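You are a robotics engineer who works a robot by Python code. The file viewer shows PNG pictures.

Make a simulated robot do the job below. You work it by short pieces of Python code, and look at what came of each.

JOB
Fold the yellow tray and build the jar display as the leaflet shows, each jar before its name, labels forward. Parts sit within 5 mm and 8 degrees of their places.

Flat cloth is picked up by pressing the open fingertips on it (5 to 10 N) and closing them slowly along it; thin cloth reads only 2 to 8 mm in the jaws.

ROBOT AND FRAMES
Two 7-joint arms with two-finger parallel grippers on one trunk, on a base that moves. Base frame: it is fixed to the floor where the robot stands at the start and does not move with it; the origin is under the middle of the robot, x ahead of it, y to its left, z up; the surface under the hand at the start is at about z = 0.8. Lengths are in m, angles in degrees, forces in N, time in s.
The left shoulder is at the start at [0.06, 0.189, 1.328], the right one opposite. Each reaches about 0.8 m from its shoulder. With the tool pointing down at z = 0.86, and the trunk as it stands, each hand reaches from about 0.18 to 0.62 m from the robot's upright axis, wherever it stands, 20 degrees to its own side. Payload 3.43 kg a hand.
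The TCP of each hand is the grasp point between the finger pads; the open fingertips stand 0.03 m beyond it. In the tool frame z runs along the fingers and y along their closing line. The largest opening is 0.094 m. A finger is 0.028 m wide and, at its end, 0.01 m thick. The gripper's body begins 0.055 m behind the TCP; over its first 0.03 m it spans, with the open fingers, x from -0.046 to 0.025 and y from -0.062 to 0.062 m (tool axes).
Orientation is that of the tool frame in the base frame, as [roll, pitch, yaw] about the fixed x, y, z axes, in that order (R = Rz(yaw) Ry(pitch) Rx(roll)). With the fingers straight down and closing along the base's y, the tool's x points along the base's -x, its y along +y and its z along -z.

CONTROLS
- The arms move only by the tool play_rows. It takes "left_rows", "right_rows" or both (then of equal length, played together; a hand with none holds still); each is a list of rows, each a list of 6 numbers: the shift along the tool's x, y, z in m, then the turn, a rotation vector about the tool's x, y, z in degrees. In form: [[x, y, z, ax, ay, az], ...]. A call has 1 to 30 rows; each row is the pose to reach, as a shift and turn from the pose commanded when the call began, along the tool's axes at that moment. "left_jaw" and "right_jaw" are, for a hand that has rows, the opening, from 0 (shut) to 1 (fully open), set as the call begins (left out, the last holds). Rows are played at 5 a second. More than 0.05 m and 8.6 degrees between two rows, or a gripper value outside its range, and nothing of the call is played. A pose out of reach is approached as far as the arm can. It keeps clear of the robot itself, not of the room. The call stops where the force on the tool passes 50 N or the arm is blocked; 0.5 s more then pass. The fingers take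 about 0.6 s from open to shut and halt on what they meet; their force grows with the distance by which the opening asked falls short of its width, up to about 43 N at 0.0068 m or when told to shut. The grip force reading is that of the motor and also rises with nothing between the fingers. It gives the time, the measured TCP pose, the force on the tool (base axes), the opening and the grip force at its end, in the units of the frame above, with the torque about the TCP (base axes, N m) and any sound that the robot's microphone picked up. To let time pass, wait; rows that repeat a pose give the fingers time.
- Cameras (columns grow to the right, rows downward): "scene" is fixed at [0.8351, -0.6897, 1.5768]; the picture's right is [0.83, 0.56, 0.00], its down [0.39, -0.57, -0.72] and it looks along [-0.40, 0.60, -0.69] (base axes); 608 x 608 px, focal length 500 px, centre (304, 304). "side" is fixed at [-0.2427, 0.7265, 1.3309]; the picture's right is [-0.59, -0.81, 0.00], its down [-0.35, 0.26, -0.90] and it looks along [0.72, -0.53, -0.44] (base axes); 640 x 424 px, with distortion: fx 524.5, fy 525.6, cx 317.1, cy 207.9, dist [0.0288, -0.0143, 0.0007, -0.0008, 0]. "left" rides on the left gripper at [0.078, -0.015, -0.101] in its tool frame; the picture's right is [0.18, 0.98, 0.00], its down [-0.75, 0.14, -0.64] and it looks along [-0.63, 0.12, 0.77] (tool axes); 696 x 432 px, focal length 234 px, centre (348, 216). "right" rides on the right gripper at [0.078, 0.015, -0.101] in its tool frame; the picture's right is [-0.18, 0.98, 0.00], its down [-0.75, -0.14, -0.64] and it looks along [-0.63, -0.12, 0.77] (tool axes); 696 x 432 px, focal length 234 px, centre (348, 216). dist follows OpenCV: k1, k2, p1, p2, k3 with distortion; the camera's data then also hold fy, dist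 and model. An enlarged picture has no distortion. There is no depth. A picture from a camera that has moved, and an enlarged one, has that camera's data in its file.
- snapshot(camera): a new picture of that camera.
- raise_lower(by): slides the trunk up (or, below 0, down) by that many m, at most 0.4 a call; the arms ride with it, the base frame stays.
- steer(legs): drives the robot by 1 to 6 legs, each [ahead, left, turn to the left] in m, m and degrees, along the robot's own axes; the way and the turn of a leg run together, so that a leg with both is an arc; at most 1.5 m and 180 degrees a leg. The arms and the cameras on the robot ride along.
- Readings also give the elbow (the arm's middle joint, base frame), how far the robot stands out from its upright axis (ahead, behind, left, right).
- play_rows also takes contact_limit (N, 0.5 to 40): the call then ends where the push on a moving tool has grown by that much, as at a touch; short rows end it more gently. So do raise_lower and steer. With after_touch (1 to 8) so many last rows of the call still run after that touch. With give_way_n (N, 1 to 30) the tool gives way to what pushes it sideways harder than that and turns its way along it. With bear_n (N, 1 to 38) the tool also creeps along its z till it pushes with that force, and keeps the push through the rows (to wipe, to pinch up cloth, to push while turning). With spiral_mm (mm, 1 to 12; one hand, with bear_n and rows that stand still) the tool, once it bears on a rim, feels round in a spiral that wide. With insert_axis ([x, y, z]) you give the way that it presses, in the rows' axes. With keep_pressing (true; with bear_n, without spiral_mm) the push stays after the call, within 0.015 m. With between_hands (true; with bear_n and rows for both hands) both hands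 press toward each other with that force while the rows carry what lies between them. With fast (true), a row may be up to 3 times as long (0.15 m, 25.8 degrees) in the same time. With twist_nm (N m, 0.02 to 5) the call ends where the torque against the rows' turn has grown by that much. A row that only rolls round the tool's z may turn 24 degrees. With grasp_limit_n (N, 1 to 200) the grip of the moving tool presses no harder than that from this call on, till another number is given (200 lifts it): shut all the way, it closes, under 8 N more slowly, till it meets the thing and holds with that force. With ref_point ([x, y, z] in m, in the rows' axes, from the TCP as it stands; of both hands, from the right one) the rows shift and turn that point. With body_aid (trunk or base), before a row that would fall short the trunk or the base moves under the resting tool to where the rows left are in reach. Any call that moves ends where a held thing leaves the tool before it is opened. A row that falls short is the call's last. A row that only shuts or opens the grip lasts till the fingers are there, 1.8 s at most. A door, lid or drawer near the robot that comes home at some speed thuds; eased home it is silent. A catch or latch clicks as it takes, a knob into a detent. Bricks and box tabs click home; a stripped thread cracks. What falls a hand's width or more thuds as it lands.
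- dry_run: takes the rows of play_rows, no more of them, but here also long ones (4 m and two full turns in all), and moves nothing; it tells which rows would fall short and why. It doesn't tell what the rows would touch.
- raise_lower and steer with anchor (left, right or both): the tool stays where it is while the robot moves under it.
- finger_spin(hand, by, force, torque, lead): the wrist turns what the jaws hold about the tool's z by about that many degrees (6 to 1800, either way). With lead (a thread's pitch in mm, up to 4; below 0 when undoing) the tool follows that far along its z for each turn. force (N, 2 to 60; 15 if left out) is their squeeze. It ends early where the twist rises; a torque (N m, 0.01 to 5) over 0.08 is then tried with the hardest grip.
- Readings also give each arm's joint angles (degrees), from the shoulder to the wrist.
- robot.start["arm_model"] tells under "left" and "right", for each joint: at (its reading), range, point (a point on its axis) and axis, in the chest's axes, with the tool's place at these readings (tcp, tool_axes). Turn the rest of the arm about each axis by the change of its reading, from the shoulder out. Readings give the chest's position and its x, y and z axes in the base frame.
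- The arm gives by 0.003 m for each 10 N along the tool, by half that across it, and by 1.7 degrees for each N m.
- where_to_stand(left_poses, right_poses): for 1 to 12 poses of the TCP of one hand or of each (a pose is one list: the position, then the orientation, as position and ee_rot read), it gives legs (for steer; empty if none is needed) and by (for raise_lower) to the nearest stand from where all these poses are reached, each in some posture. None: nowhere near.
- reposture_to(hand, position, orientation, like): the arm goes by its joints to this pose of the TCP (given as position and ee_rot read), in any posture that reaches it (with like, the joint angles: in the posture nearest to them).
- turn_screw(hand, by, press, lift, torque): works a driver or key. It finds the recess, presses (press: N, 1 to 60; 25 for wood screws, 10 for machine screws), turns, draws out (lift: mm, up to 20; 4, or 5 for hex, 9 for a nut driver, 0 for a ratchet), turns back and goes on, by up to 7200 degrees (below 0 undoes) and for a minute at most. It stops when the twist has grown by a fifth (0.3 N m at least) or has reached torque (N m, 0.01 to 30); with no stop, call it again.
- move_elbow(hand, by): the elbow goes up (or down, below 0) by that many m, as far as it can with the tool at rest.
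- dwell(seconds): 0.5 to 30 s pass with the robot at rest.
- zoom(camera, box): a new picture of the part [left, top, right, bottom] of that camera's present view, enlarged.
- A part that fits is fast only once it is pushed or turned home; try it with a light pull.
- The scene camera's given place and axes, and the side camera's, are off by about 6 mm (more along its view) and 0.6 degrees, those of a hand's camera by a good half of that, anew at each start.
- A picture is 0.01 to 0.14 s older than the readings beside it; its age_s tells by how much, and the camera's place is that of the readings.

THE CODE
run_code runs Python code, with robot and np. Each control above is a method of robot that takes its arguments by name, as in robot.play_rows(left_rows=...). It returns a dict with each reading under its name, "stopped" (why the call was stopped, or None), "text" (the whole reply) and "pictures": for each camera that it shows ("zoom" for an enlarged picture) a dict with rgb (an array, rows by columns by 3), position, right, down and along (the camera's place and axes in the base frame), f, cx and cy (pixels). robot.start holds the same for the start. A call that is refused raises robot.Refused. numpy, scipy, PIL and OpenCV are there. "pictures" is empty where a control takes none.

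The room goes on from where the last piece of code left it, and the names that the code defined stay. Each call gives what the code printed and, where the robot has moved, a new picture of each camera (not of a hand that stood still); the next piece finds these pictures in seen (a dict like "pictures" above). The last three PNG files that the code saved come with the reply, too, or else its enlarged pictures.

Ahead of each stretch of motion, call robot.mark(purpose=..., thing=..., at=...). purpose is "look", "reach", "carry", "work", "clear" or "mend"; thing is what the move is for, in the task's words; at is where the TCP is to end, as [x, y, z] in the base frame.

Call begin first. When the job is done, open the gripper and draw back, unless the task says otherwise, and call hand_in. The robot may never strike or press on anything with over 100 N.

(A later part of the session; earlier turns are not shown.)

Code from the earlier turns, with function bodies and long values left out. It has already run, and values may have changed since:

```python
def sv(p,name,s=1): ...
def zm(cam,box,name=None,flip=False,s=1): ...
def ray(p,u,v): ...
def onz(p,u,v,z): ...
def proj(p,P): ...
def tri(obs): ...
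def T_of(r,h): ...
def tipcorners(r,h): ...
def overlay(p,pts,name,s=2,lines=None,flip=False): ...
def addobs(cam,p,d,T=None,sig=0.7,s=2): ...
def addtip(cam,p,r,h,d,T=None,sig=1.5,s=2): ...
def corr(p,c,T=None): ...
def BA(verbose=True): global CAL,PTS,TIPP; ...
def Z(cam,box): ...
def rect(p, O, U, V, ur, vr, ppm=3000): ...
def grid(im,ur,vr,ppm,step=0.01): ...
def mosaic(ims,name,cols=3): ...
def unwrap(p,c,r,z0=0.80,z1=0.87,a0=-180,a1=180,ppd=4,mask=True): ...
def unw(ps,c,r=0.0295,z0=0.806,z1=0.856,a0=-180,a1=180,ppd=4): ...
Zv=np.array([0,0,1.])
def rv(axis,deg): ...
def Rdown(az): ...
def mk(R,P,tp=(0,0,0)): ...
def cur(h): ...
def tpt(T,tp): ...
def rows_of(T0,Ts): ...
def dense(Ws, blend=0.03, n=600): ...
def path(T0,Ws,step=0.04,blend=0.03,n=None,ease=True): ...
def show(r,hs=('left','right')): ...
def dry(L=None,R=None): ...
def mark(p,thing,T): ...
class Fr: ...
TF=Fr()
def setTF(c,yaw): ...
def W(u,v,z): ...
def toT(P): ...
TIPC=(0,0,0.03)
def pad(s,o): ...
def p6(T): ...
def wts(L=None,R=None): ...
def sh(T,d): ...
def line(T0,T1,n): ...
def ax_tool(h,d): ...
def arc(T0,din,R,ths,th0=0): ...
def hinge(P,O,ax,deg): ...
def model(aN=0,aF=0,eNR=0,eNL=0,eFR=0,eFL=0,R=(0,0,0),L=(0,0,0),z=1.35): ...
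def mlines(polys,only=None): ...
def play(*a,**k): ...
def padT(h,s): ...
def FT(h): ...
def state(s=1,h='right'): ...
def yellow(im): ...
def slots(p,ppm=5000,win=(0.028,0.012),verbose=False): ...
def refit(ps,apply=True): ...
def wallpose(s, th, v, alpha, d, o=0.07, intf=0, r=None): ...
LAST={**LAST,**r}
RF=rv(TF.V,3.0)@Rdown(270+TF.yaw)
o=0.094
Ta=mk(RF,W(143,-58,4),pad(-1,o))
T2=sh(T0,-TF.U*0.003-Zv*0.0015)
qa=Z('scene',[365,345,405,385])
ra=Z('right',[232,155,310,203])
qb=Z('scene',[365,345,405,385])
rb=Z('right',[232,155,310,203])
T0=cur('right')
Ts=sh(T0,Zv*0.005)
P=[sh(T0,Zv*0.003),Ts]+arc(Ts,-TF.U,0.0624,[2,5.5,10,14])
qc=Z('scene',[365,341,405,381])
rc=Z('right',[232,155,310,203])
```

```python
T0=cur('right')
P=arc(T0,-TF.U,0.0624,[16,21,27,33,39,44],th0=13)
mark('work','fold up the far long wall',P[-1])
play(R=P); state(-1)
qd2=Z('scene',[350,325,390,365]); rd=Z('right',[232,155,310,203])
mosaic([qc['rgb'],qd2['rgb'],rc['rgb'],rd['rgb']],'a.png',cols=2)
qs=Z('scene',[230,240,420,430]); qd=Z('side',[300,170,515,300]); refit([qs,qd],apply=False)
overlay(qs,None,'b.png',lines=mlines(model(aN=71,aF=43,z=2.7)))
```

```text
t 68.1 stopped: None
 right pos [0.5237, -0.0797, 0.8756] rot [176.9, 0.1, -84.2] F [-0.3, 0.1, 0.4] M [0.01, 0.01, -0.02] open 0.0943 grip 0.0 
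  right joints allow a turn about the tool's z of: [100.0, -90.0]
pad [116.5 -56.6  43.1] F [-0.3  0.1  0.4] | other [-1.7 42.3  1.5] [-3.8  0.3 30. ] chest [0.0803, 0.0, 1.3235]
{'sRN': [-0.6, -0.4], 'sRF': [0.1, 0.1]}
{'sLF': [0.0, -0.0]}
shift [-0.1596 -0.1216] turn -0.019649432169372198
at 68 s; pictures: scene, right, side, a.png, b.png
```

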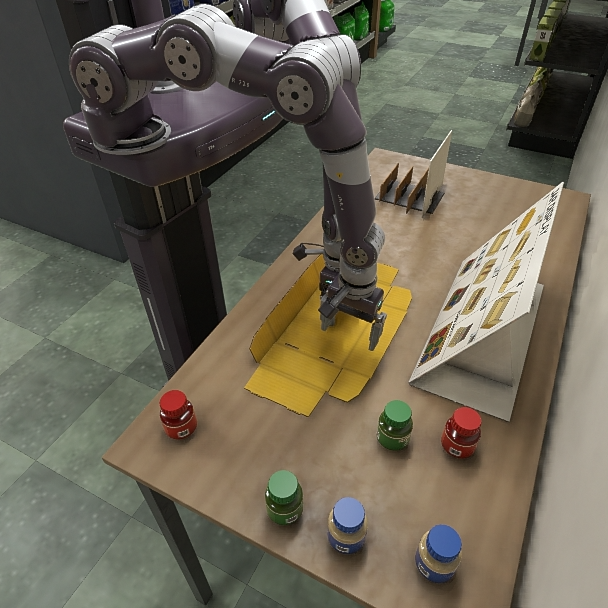

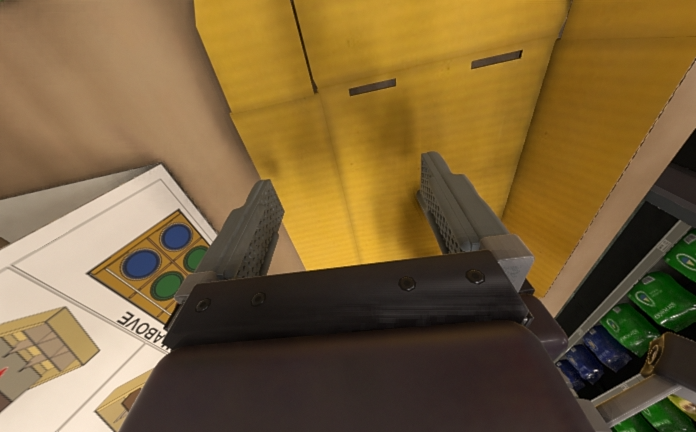

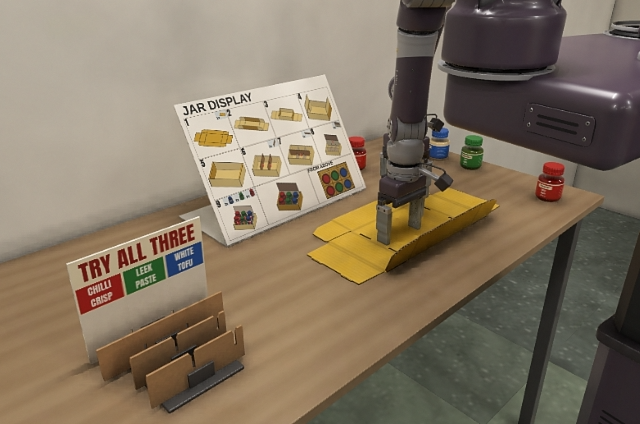

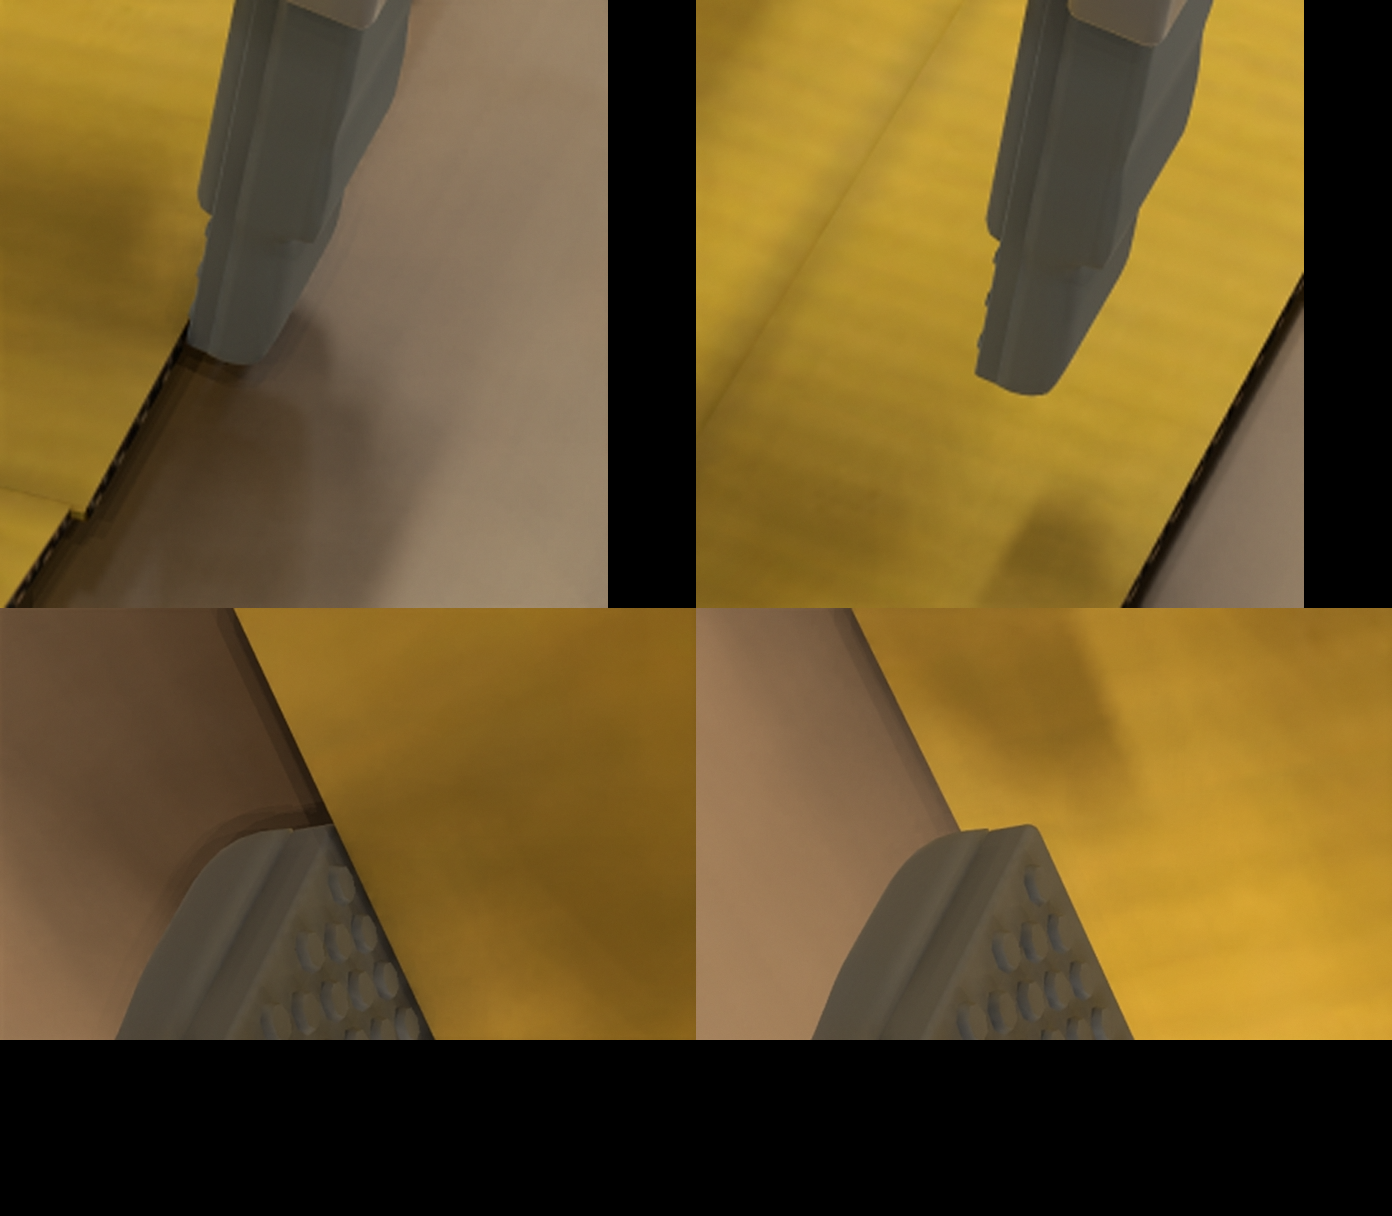

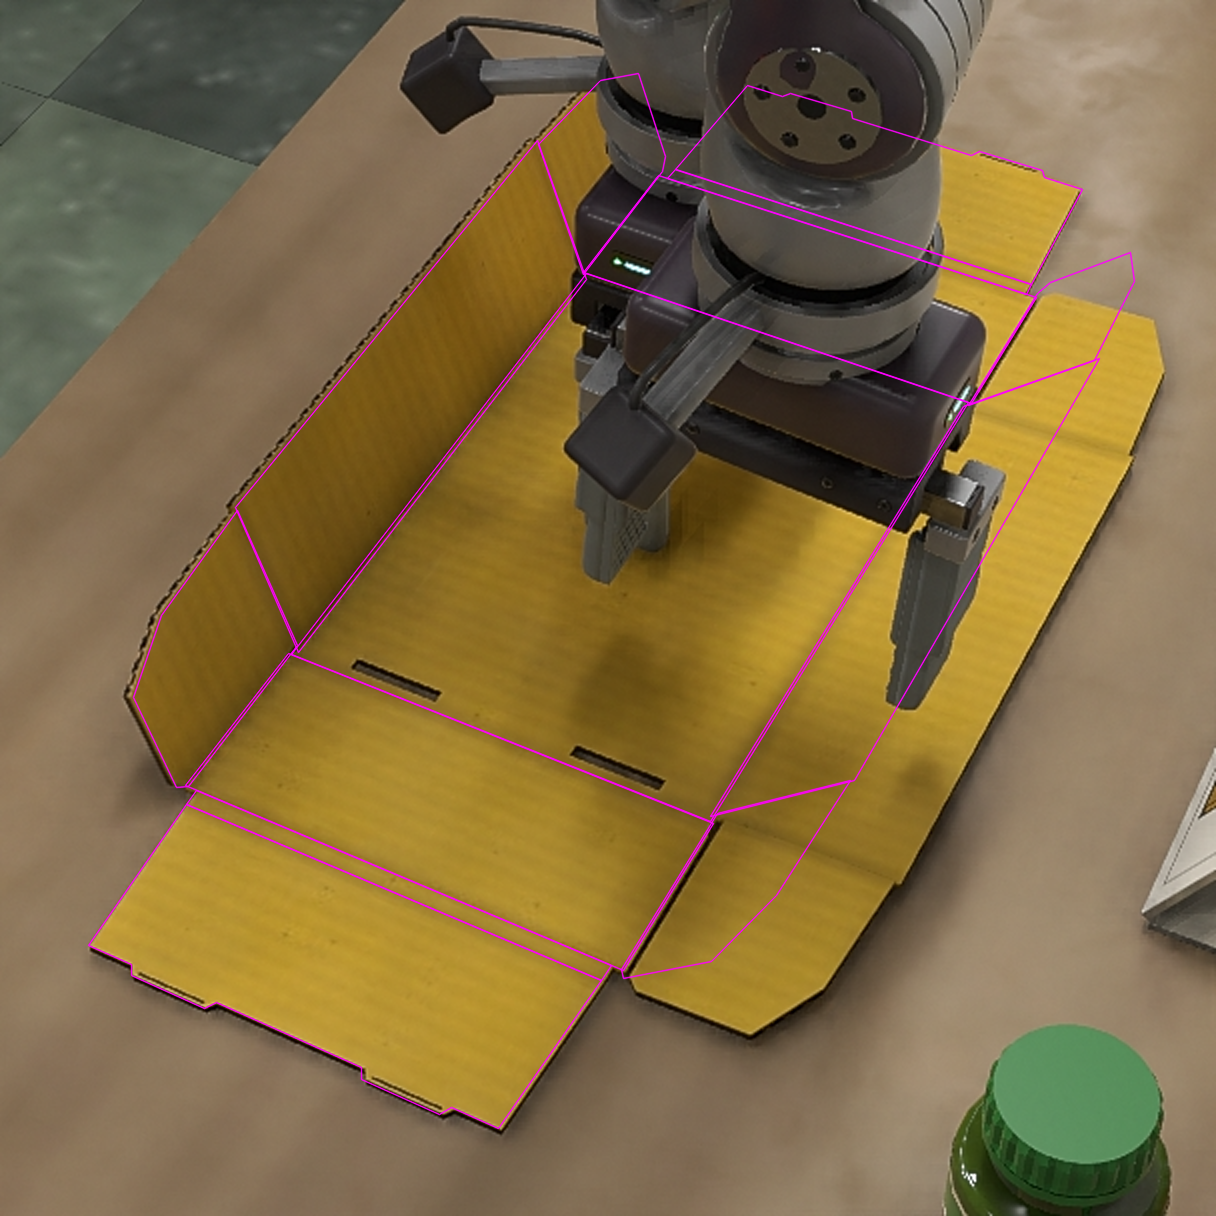

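```python
refit([qs,qd]); o=0.07; RF=rv(TF.V,4.2)@Rdown(270+TF.yaw)
Ta=mk(RF,W(143.5,-58,4),pad(-1,o))
P=path(cur('right'),[mk(RF,W(145,-58,20),pad(-1,o)),Ta],step=0.02,blend=0.012)
mark('mend','far long wall of the tray',Ta)
play(R=P,rj=o,quiet=True); state(-1)
T0=cur('right'); T2=sh(T0,-Zv*0.008)
play(R=line(T0,T2,10),contact_limit=4,quiet=True); print(LAST['stopped']); state(-1)
T0=cur('right'); T2=sh(T0,-TF.U*0.003-Zv*0.0015)
play(R=line(T0,T2,2)+[T2]*4,bear_n=8,insert_axis=ax_tool('right',-TF.U),quiet=True); state(-1)
qa=Z('scene',[365,345,405,385])
T0=cur('right'); tp=(0,-o/2,0.028); c0=tpt(T0,tp)
P=[]
for th,da,dd in[(4.5,0,0),(8.5,0.5,0),(14,1.5,0),(21,3,0),(29,5,0),(37,7,0),(45,9,0.5),(53,10,2),(61,10,4.5)]:
    c=arc(mk(np.eye(3),c0),-TF.U,0.0624,[th],th0=2.5)[0][:3,3]
    P.append(mk(rv(TF.V,da)@T0[:3,:3],c,(0,-o/2,0.028-dd/1000)))
mark('work','fold up the far long wall',P[-1])
if FT('right')[0]>5.5: play(R=P); state(-1)
qs=Z('scene',[230,240,420,430]); qd=Z('side',[300,170,515,300]); refit([qs,qd],apply=False)
overlay(qa,None,'a.png',s=1)
overlay(qs,None,'b.png',lines=mlines(model(aN=71,aF=62,z=2.7)))
```

```text
{'sRN': [-0.6, -0.4], 'sRF': [0.1, 0.1]}
{'sLF': [0.0, -0.0]}
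shift [-0.1596 -0.1216] turn -0.019649432169372198
pad [143.5 -60.4   4.5] F [ 0.7 -0.5  0.3] | other [-1.5 42.4  1.5] [-3.7  0.2 30.6] chest [0.0804, 0.0, 1.3236]
stopped in row 8 (right hand): the force on the tool changed by as much as was asked; the commanded pose now lies on the row's line, as far along as the tool got
pad [146.5 -59.3   0.3] F [-0.2  0.2  0.6] | other [-1.5 42.4  1.5] [-4.1  0.8 30.8] chest [0.0802, 0.0, 1.3235]
pad [139.2 -58.2   0.1] F [ 7.2 -0.4  0.9] | other [-1.5 42.4  1.5] [-5.7  0.3 32.1] chest [0.0799, -0.0001, 1.3234]
t 75.3 stopped: None
 right pos [0.5316, -0.0807, 0.8866] rot [166.7, -0.1, -84.0] F [5.7, -0.3, 2.7] M [0.01, -0.23, 0.02] open 0.0706 grip 3.0 
  right joints allow a turn about the tool's z of: [250.0, -80.0]
pad [106.4 -58.2  49.3] F [ 5.6 -0.9  2.7] | other [-1.5 42.3  1.5] [-5.2  0.2 31.1] chest [0.0794, -0.0001, 1.3234]
{'sRN': [-0.6, -0.1], 'sRF': [0.4, 0.0]}
{'sLF': [0.2, -0.0]}
shift [ 0.006  -0.0116] turn -0.057657146480681376
at 75 s; pictures: scene, right, side, a.png, b.png
```

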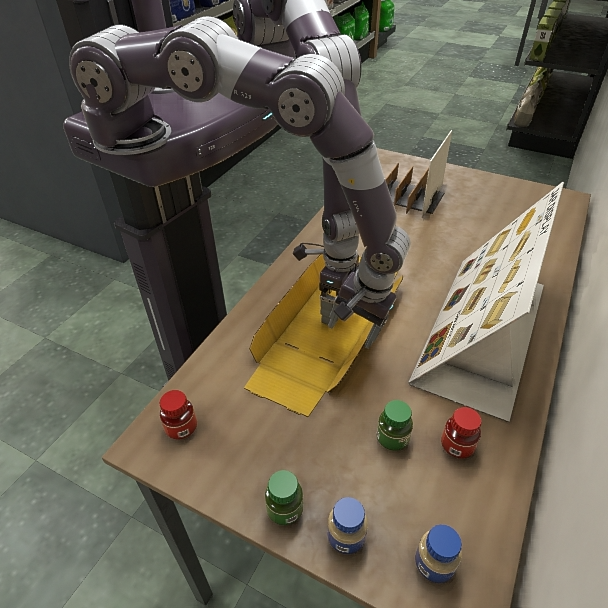

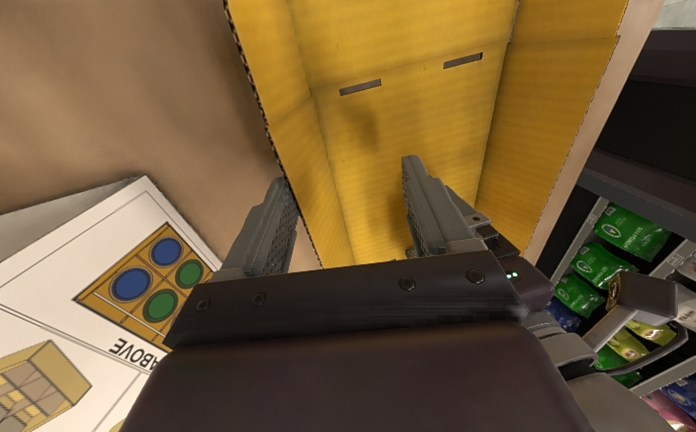

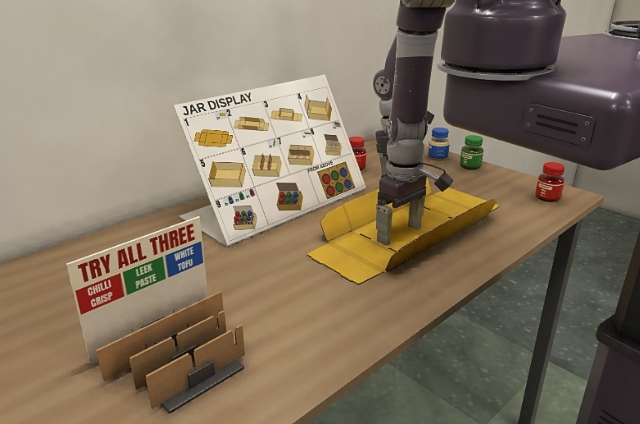

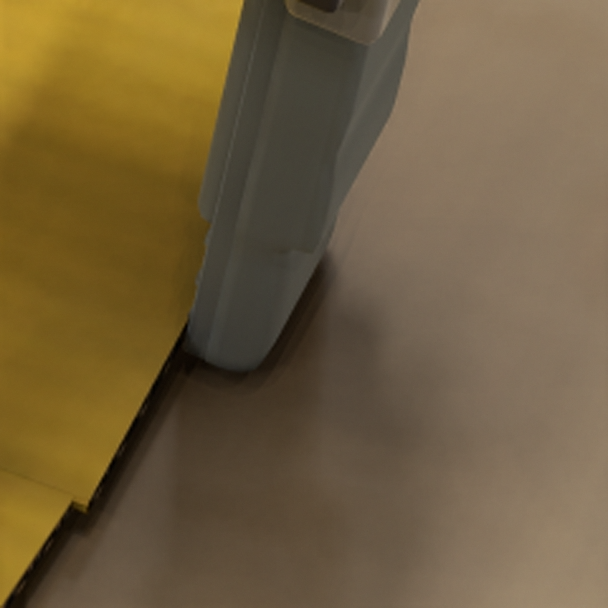

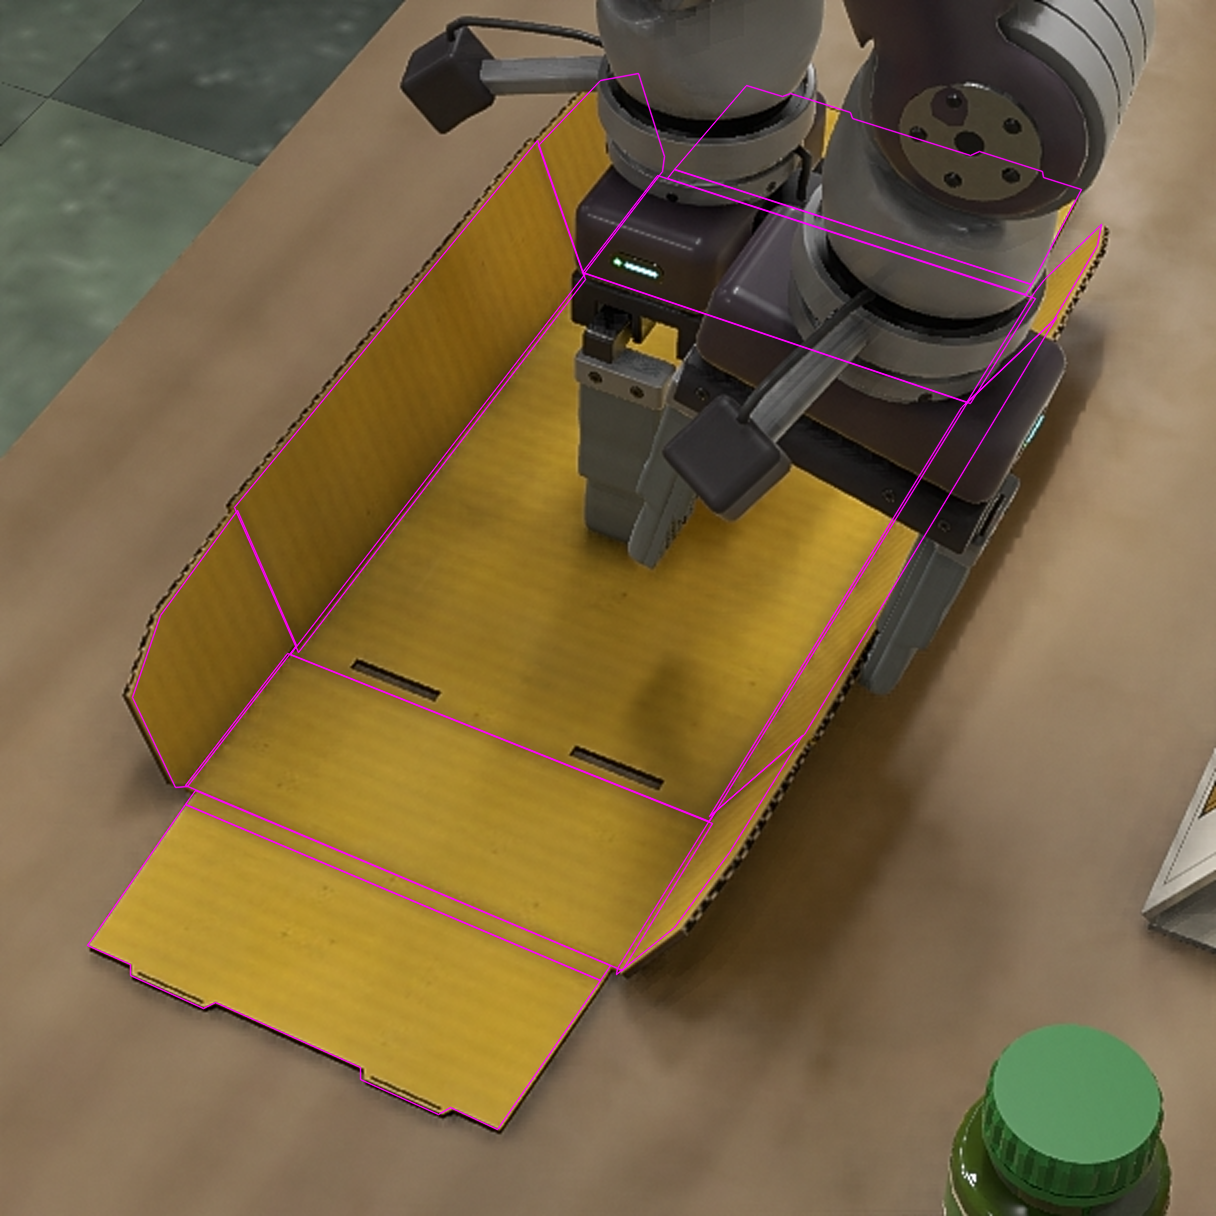

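```python
PW=[wallpose(1,th,v,al,d,intf=i) for th,v,al,d,i in[(68,-60,12,9,0),(79,-65,9,12,0),(90,-71,6,13,0)]]
PW+=[wallpose(1,th,v,4,0,r=rr) for th,v,rr in[(103,-77,50),(117,-81,50),(129,-83,50),(137,-84,50),(141,-84,50),(141,-84,50)]]
dry(None,PW)
mark('work','fold up the far long wall',PW[-1])
play(R=PW); state(-1)
qs=Z('scene',[230,240,420,430]); overlay(qs,None,'a.png',lines=mlines(model(aN=71,aF=140,z=0),['F','eFR','eFL']))
```

```text
every row is in reach
t 77.2 stopped: None
 right pos [0.4611, -0.1133, 0.869] rot [176.1, 0.0, -83.9] F [5.2, 2.8, 7.0] M [0.09, -0.4, 0.1] open 0.0706 grip 2.6 
  right joints allow a turn about the tool's z of: [140.0, -80.0]
pad [ 38.7 -83.3  36.7] F [5.5 2.3 7. ] | other [-1.4 42.3  1.5] [-5.  -1.  30.9] chest [0.0788, -0.0005, 1.324]
at 77 s; pictures: scene, right, side, a.png
```

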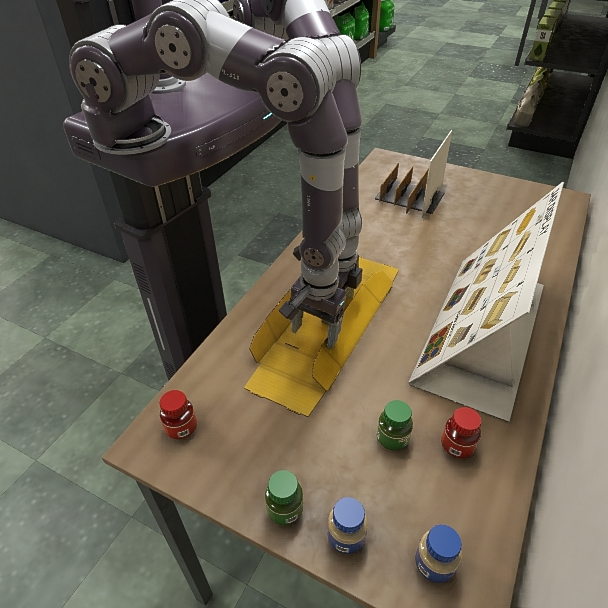

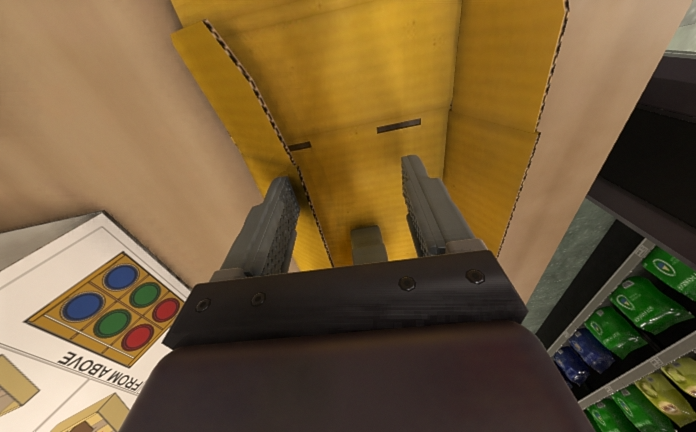

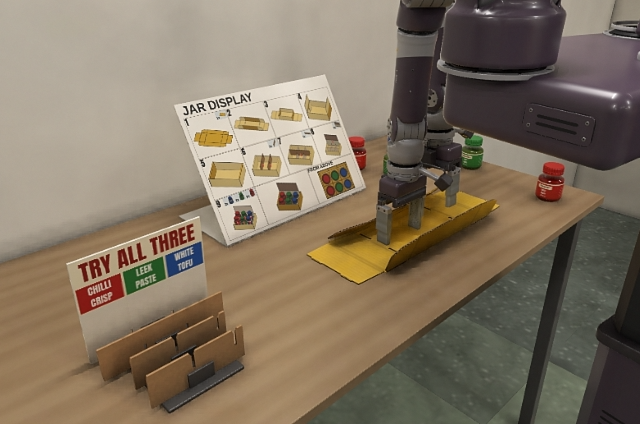

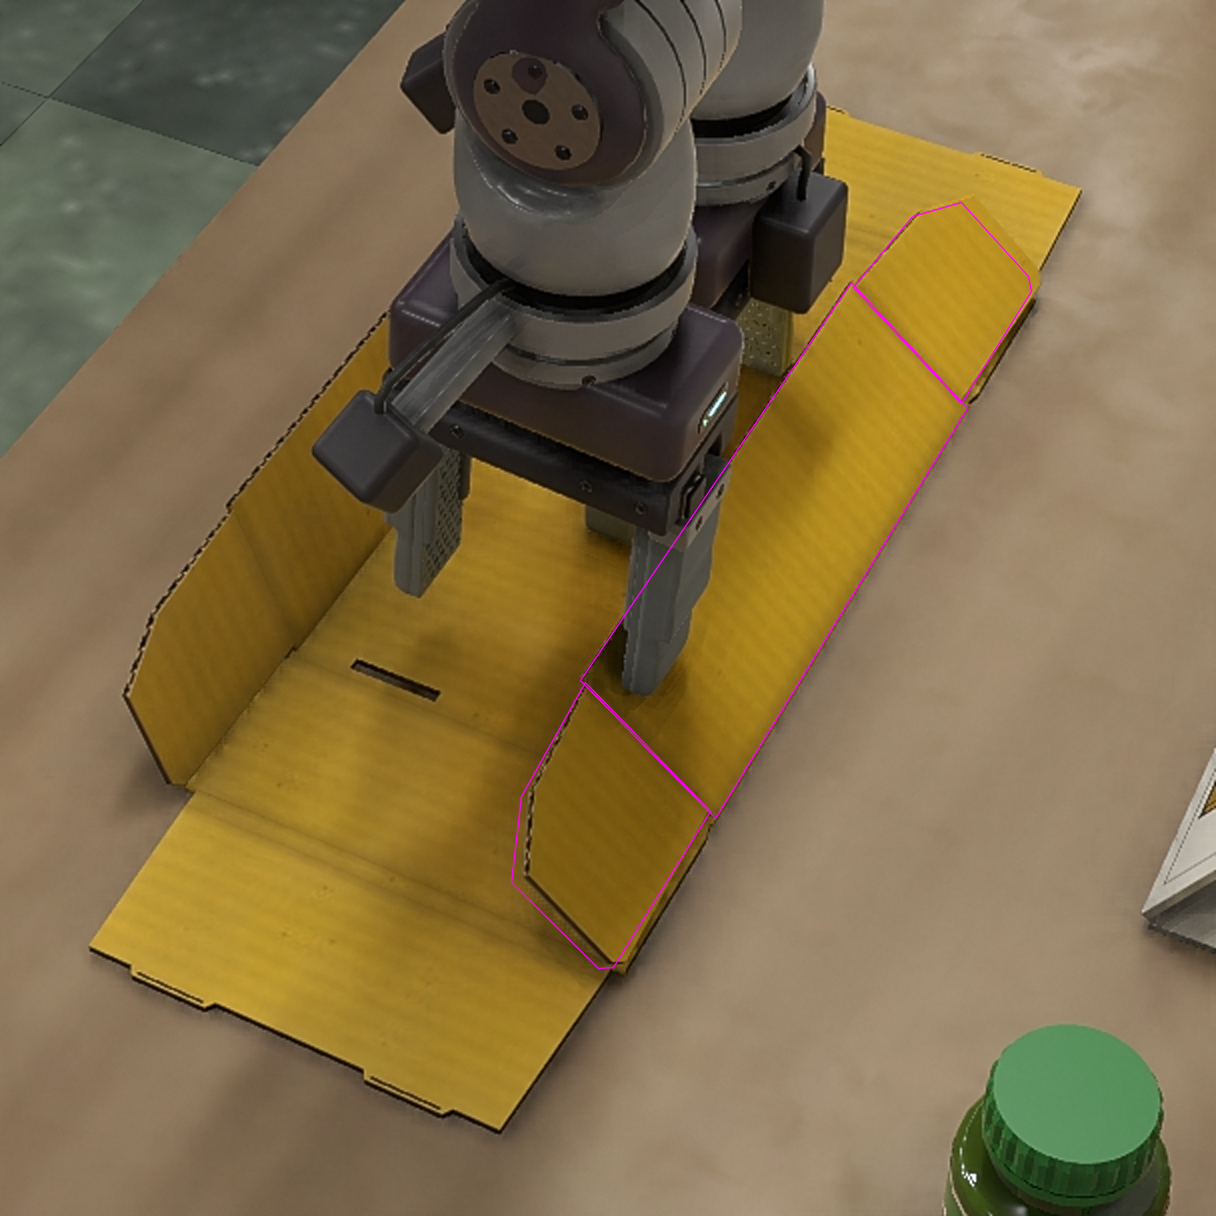

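```python
def earpt(s,t,e,r,a,b,root=80):
    er=np.radians(e); d=np.array([-s*np.sin(er),t*np.cos(er)]); m=np.array([s*np.cos(er),t*np.sin(er)])
    return np.array([s*root,t*105])+r*d+(1.35+a*abs(m[0])+b*abs(m[1]))*m
R0=Rdown(270+TF.yaw); o=0.07; tpF=(0,-(o/2+0.005),0.03)
PB=[wallpose(1,th,-84,4,0,r=rr) for th,rr in((134,50),(118,50),(100,50),(82,50))]
PB+=[mk(R0,W(108,-98,42),tpF),mk(R0,W(111,-128,30),tpF),mk(R0,W(108,-153,20),tpF)]
PE=[mk(R0,W(100,-160,16),tpF)]+[mk(R0,W(*earpt(1,-1,e,r,5,14),16),tpF) for e,r in[(-6,55),(10,54),(28,52),(48,50),(68,48),(88,46),(106,46),(122,46),(136,45),(145,44),(145,44)]]
for T in PE: print(toT(tpt(T,tpF)),end=' ')
dry(None,PB+PE)
mark('reach','far right ear of the tray',PB[-1])
play(R=PB,quiet=True); state(-1)
mark('work','fold in the far right ear',PE[-1])
play(R=PE); state(-1)
qs=Z('scene',[230,240,420,430]); overlay(qs,None,'a.png',lines=mlines(model(aN=71,aF=65,eFR=140,z=0),['F','eFR','eFL']))
```

```text
[ 100. -160.   16.] [  93.5 -158.9   16. ] [  79.2 -159.7   16. ] [  66.5 -156.7   16. ] [  52.9 -149.7   16. ] [  41.6 -138.    16. ] [  34.6 -122.1   16. ] [  31.3 -107.9   16. ] [ 32.6 -94.1  16. ] [ 38.2 -82.8  16. ] [ 43.7 -76.7  16. ] [ 43.7 -76.7  16. ] every row is in reach
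pad [  98.6 -153.8   14.8] F [-0.5 -0.4  0.6] | other [-1.4 42.2  1.5] [-4.1  0.2 30.6] chest [0.0792, 0.0006, 1.3241]
t 82.3 stopped: None
 right pos [0.4585, -0.1073, 0.8452] rot [-179.9, -0.4, -83.9] F [1.0, -1.1, 0.9] M [-0.02, -0.01, -0.02] open 0.07 grip 0.0 
  right joints allow a turn about the tool's z of: [140.0, -170.0]
pad [ 38.6 -77.3  15.3] F [ 0.9 -1.2  0.9] | other [-1.4 42.2  1.5] [-3.7  0.9 30.1] chest [0.08, -0.0004, 1.3251]
at 82 s; pictures: scene, right, side, a.png
```

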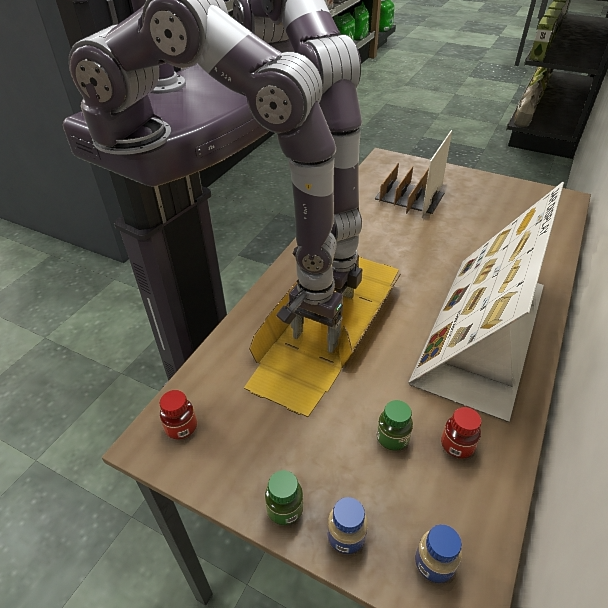

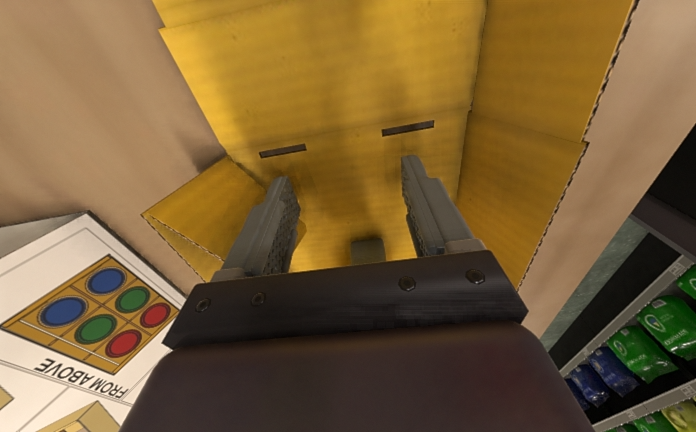

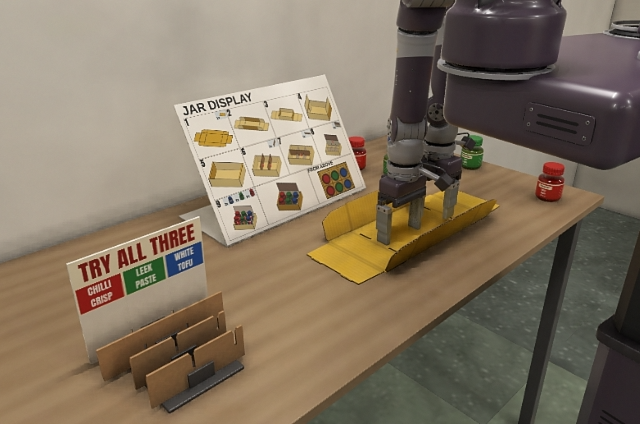

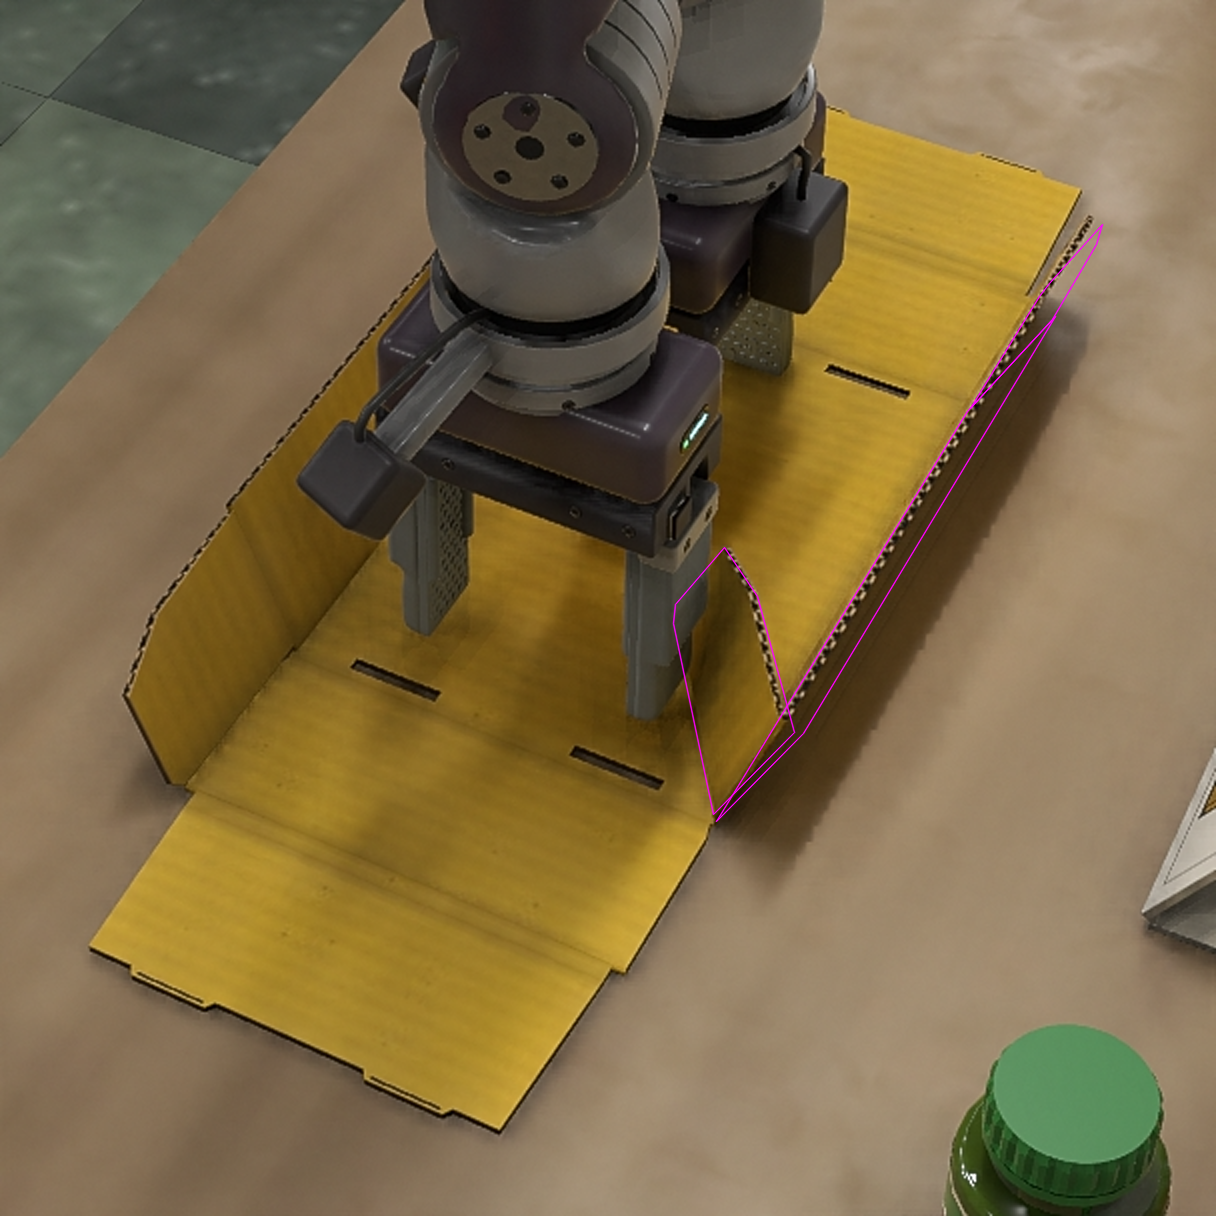

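```python
PA=[mk(R0,W(*earpt(1,-1,e,r,5,14),z),tpF) for e,r,z in[(135,45,17),(112,46,22),(85,47,33),(62,48,52)]]+[mk(R0,W(40,-153,76),tpF)]
mark('clear','far right ear of the tray',PA[-1])
play(R=PA,quiet=True); state(-1)
def earpath(s,t,R,z=16,emax=145):
    P=[]
    for e,r,a in[(-8,55,18),(8,54,18),(26,52,18),(46,50,17),(66,47,14),(86,44,10),(104,44,10),(120,46,10),(134,46,10),(emax,46,10),(emax,46,10)]:
        P.append(mk(R,W(*earpt(s,t,e,r,a,14),z),TIPC))
    return P
PE=earpath(-1,-1,R0)
PB=path(cur('right'),[mk(R0,W(-40,-160,88),TIPC),mk(R0,W(-124,-162,86),TIPC),mk(R0,W(-124,-160,18),TIPC)],step=0.035,blend=0.025)
for T in PB+PE: print(toT(tpt(T,TIPC)),end=' ')
dry(None,PB+PE)
qs=Z('scene',[230,240,420,430]); overlay(qs,None,'a.png',lines=mlines(model(aN=71,aF=71,eFR=70,z=0),['F','eFR','eFL']))
```

```text
pad [  37.  -152.1   75.2] F [-0.1  1.1  0.5] | other [-1.4 42.2  1.5] [-2.5  0.9 31.3] chest [0.0789, -0.0006, 1.327]
[  -9.9 -154.2   78.9] [ -34.  -158.4   85.3] [ -65.1 -160.6   87.4] [ -96.9 -161.4   86.6] [-119.8 -161.6   77.4] [-124.  -160.9   49.7] [-124.  -160.3   27.5] [-124. -160.   18.] [-108.6 -156.5   16. ] [ -93.4 -161.4   16. ] [ -78.5 -162.1   16. ] [ -60.2 -156.4   16. ] [ -45.1 -142.2   16. ] [ -37.2 -124.    16. ] [ -33.1 -111.2   16. ] [-30.9 -98.   16. ] [-34.2 -86.3  16. ] [-39.2 -77.4  16. ] [-39.2 -77.4  16. ] every row is in reach
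at 84 s; pictures: scene, right, side, a.png
```

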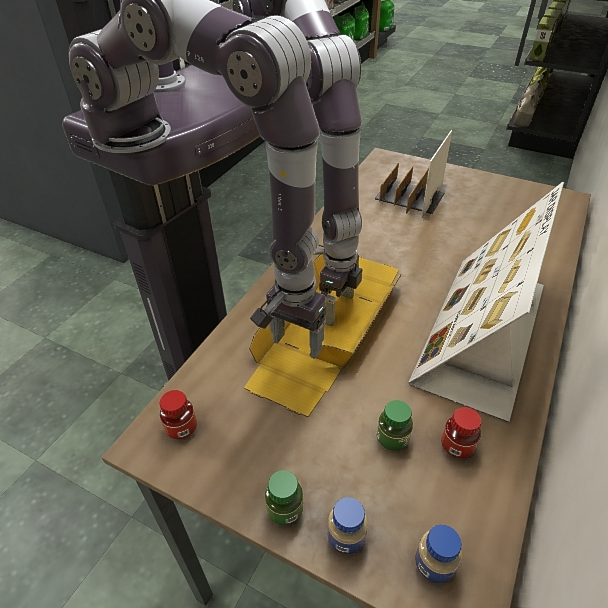

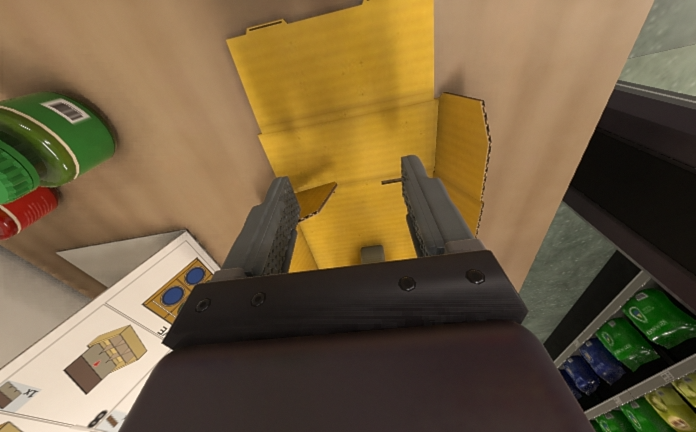

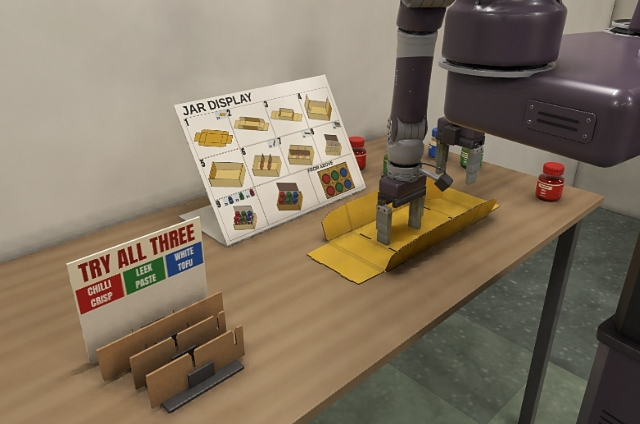

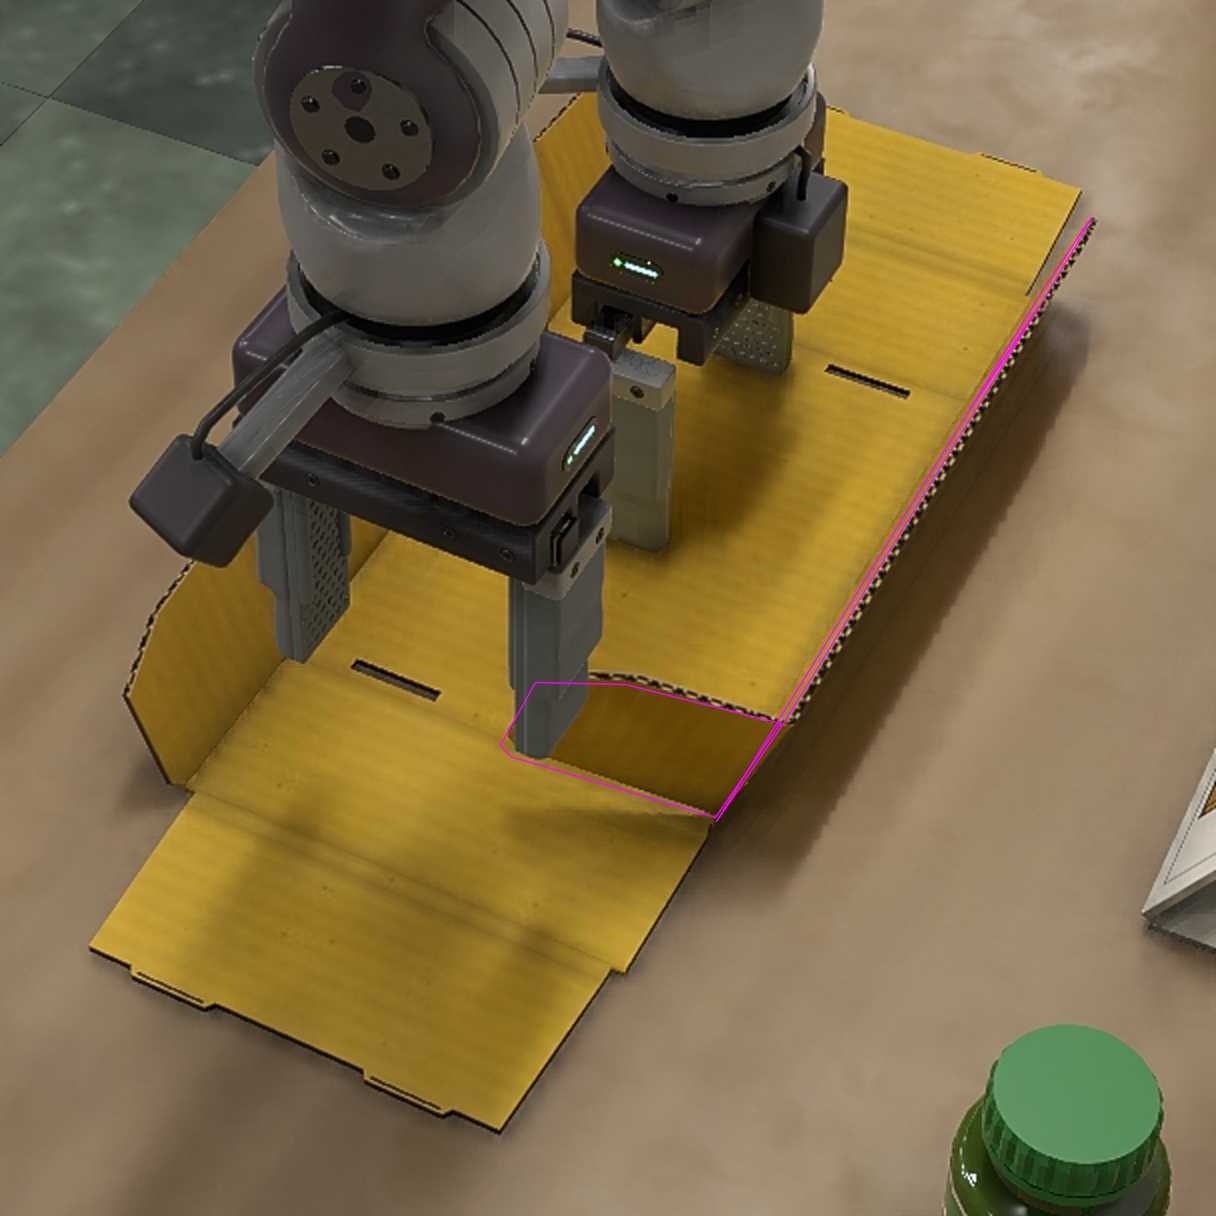

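```python
mark('reach','near right ear of the tray',PB[-1])
play(R=PB,rj=0.0,quiet=True); state(-1)
mark('work','fold in the near right ear',PE[-1])
play(R=PE); state(-1)
qs=Z('scene',[230,240,420,430]); overlay(qs,None,'a.png',lines=mlines(model(aN=71,aF=69,eFR=73,eNR=142,z=0),['N','eNR','eFR']))
```

```text
pad [-126.2 -162.1   19.4] F [-0.4 -0.1 -0.5] | other [-1.3 42.3  1.5] [-1.8  2.4 29.9] chest [0.0794, -0.0007, 1.3204]
t 89.3 stopped: None
 right pos [0.4158, -0.1086, 0.845] rot [-179.8, -0.5, -84.0] F [0.1, -0.5, 0.8] M [0.01, -0.02, 0.0] open 0.0002 grip 33.1 
  right joints allow a turn about the tool's z of: [160.0, -150.0]
pad [-38.9 -74.3  15. ] F [ 0.  -0.5  0.8] | other [-1.3 42.3  1.5] [-2.6  2.3 31.1] chest [0.0795, -0.0004, 1.3204]
at 89 s; pictures: scene, right, side, a.png
```

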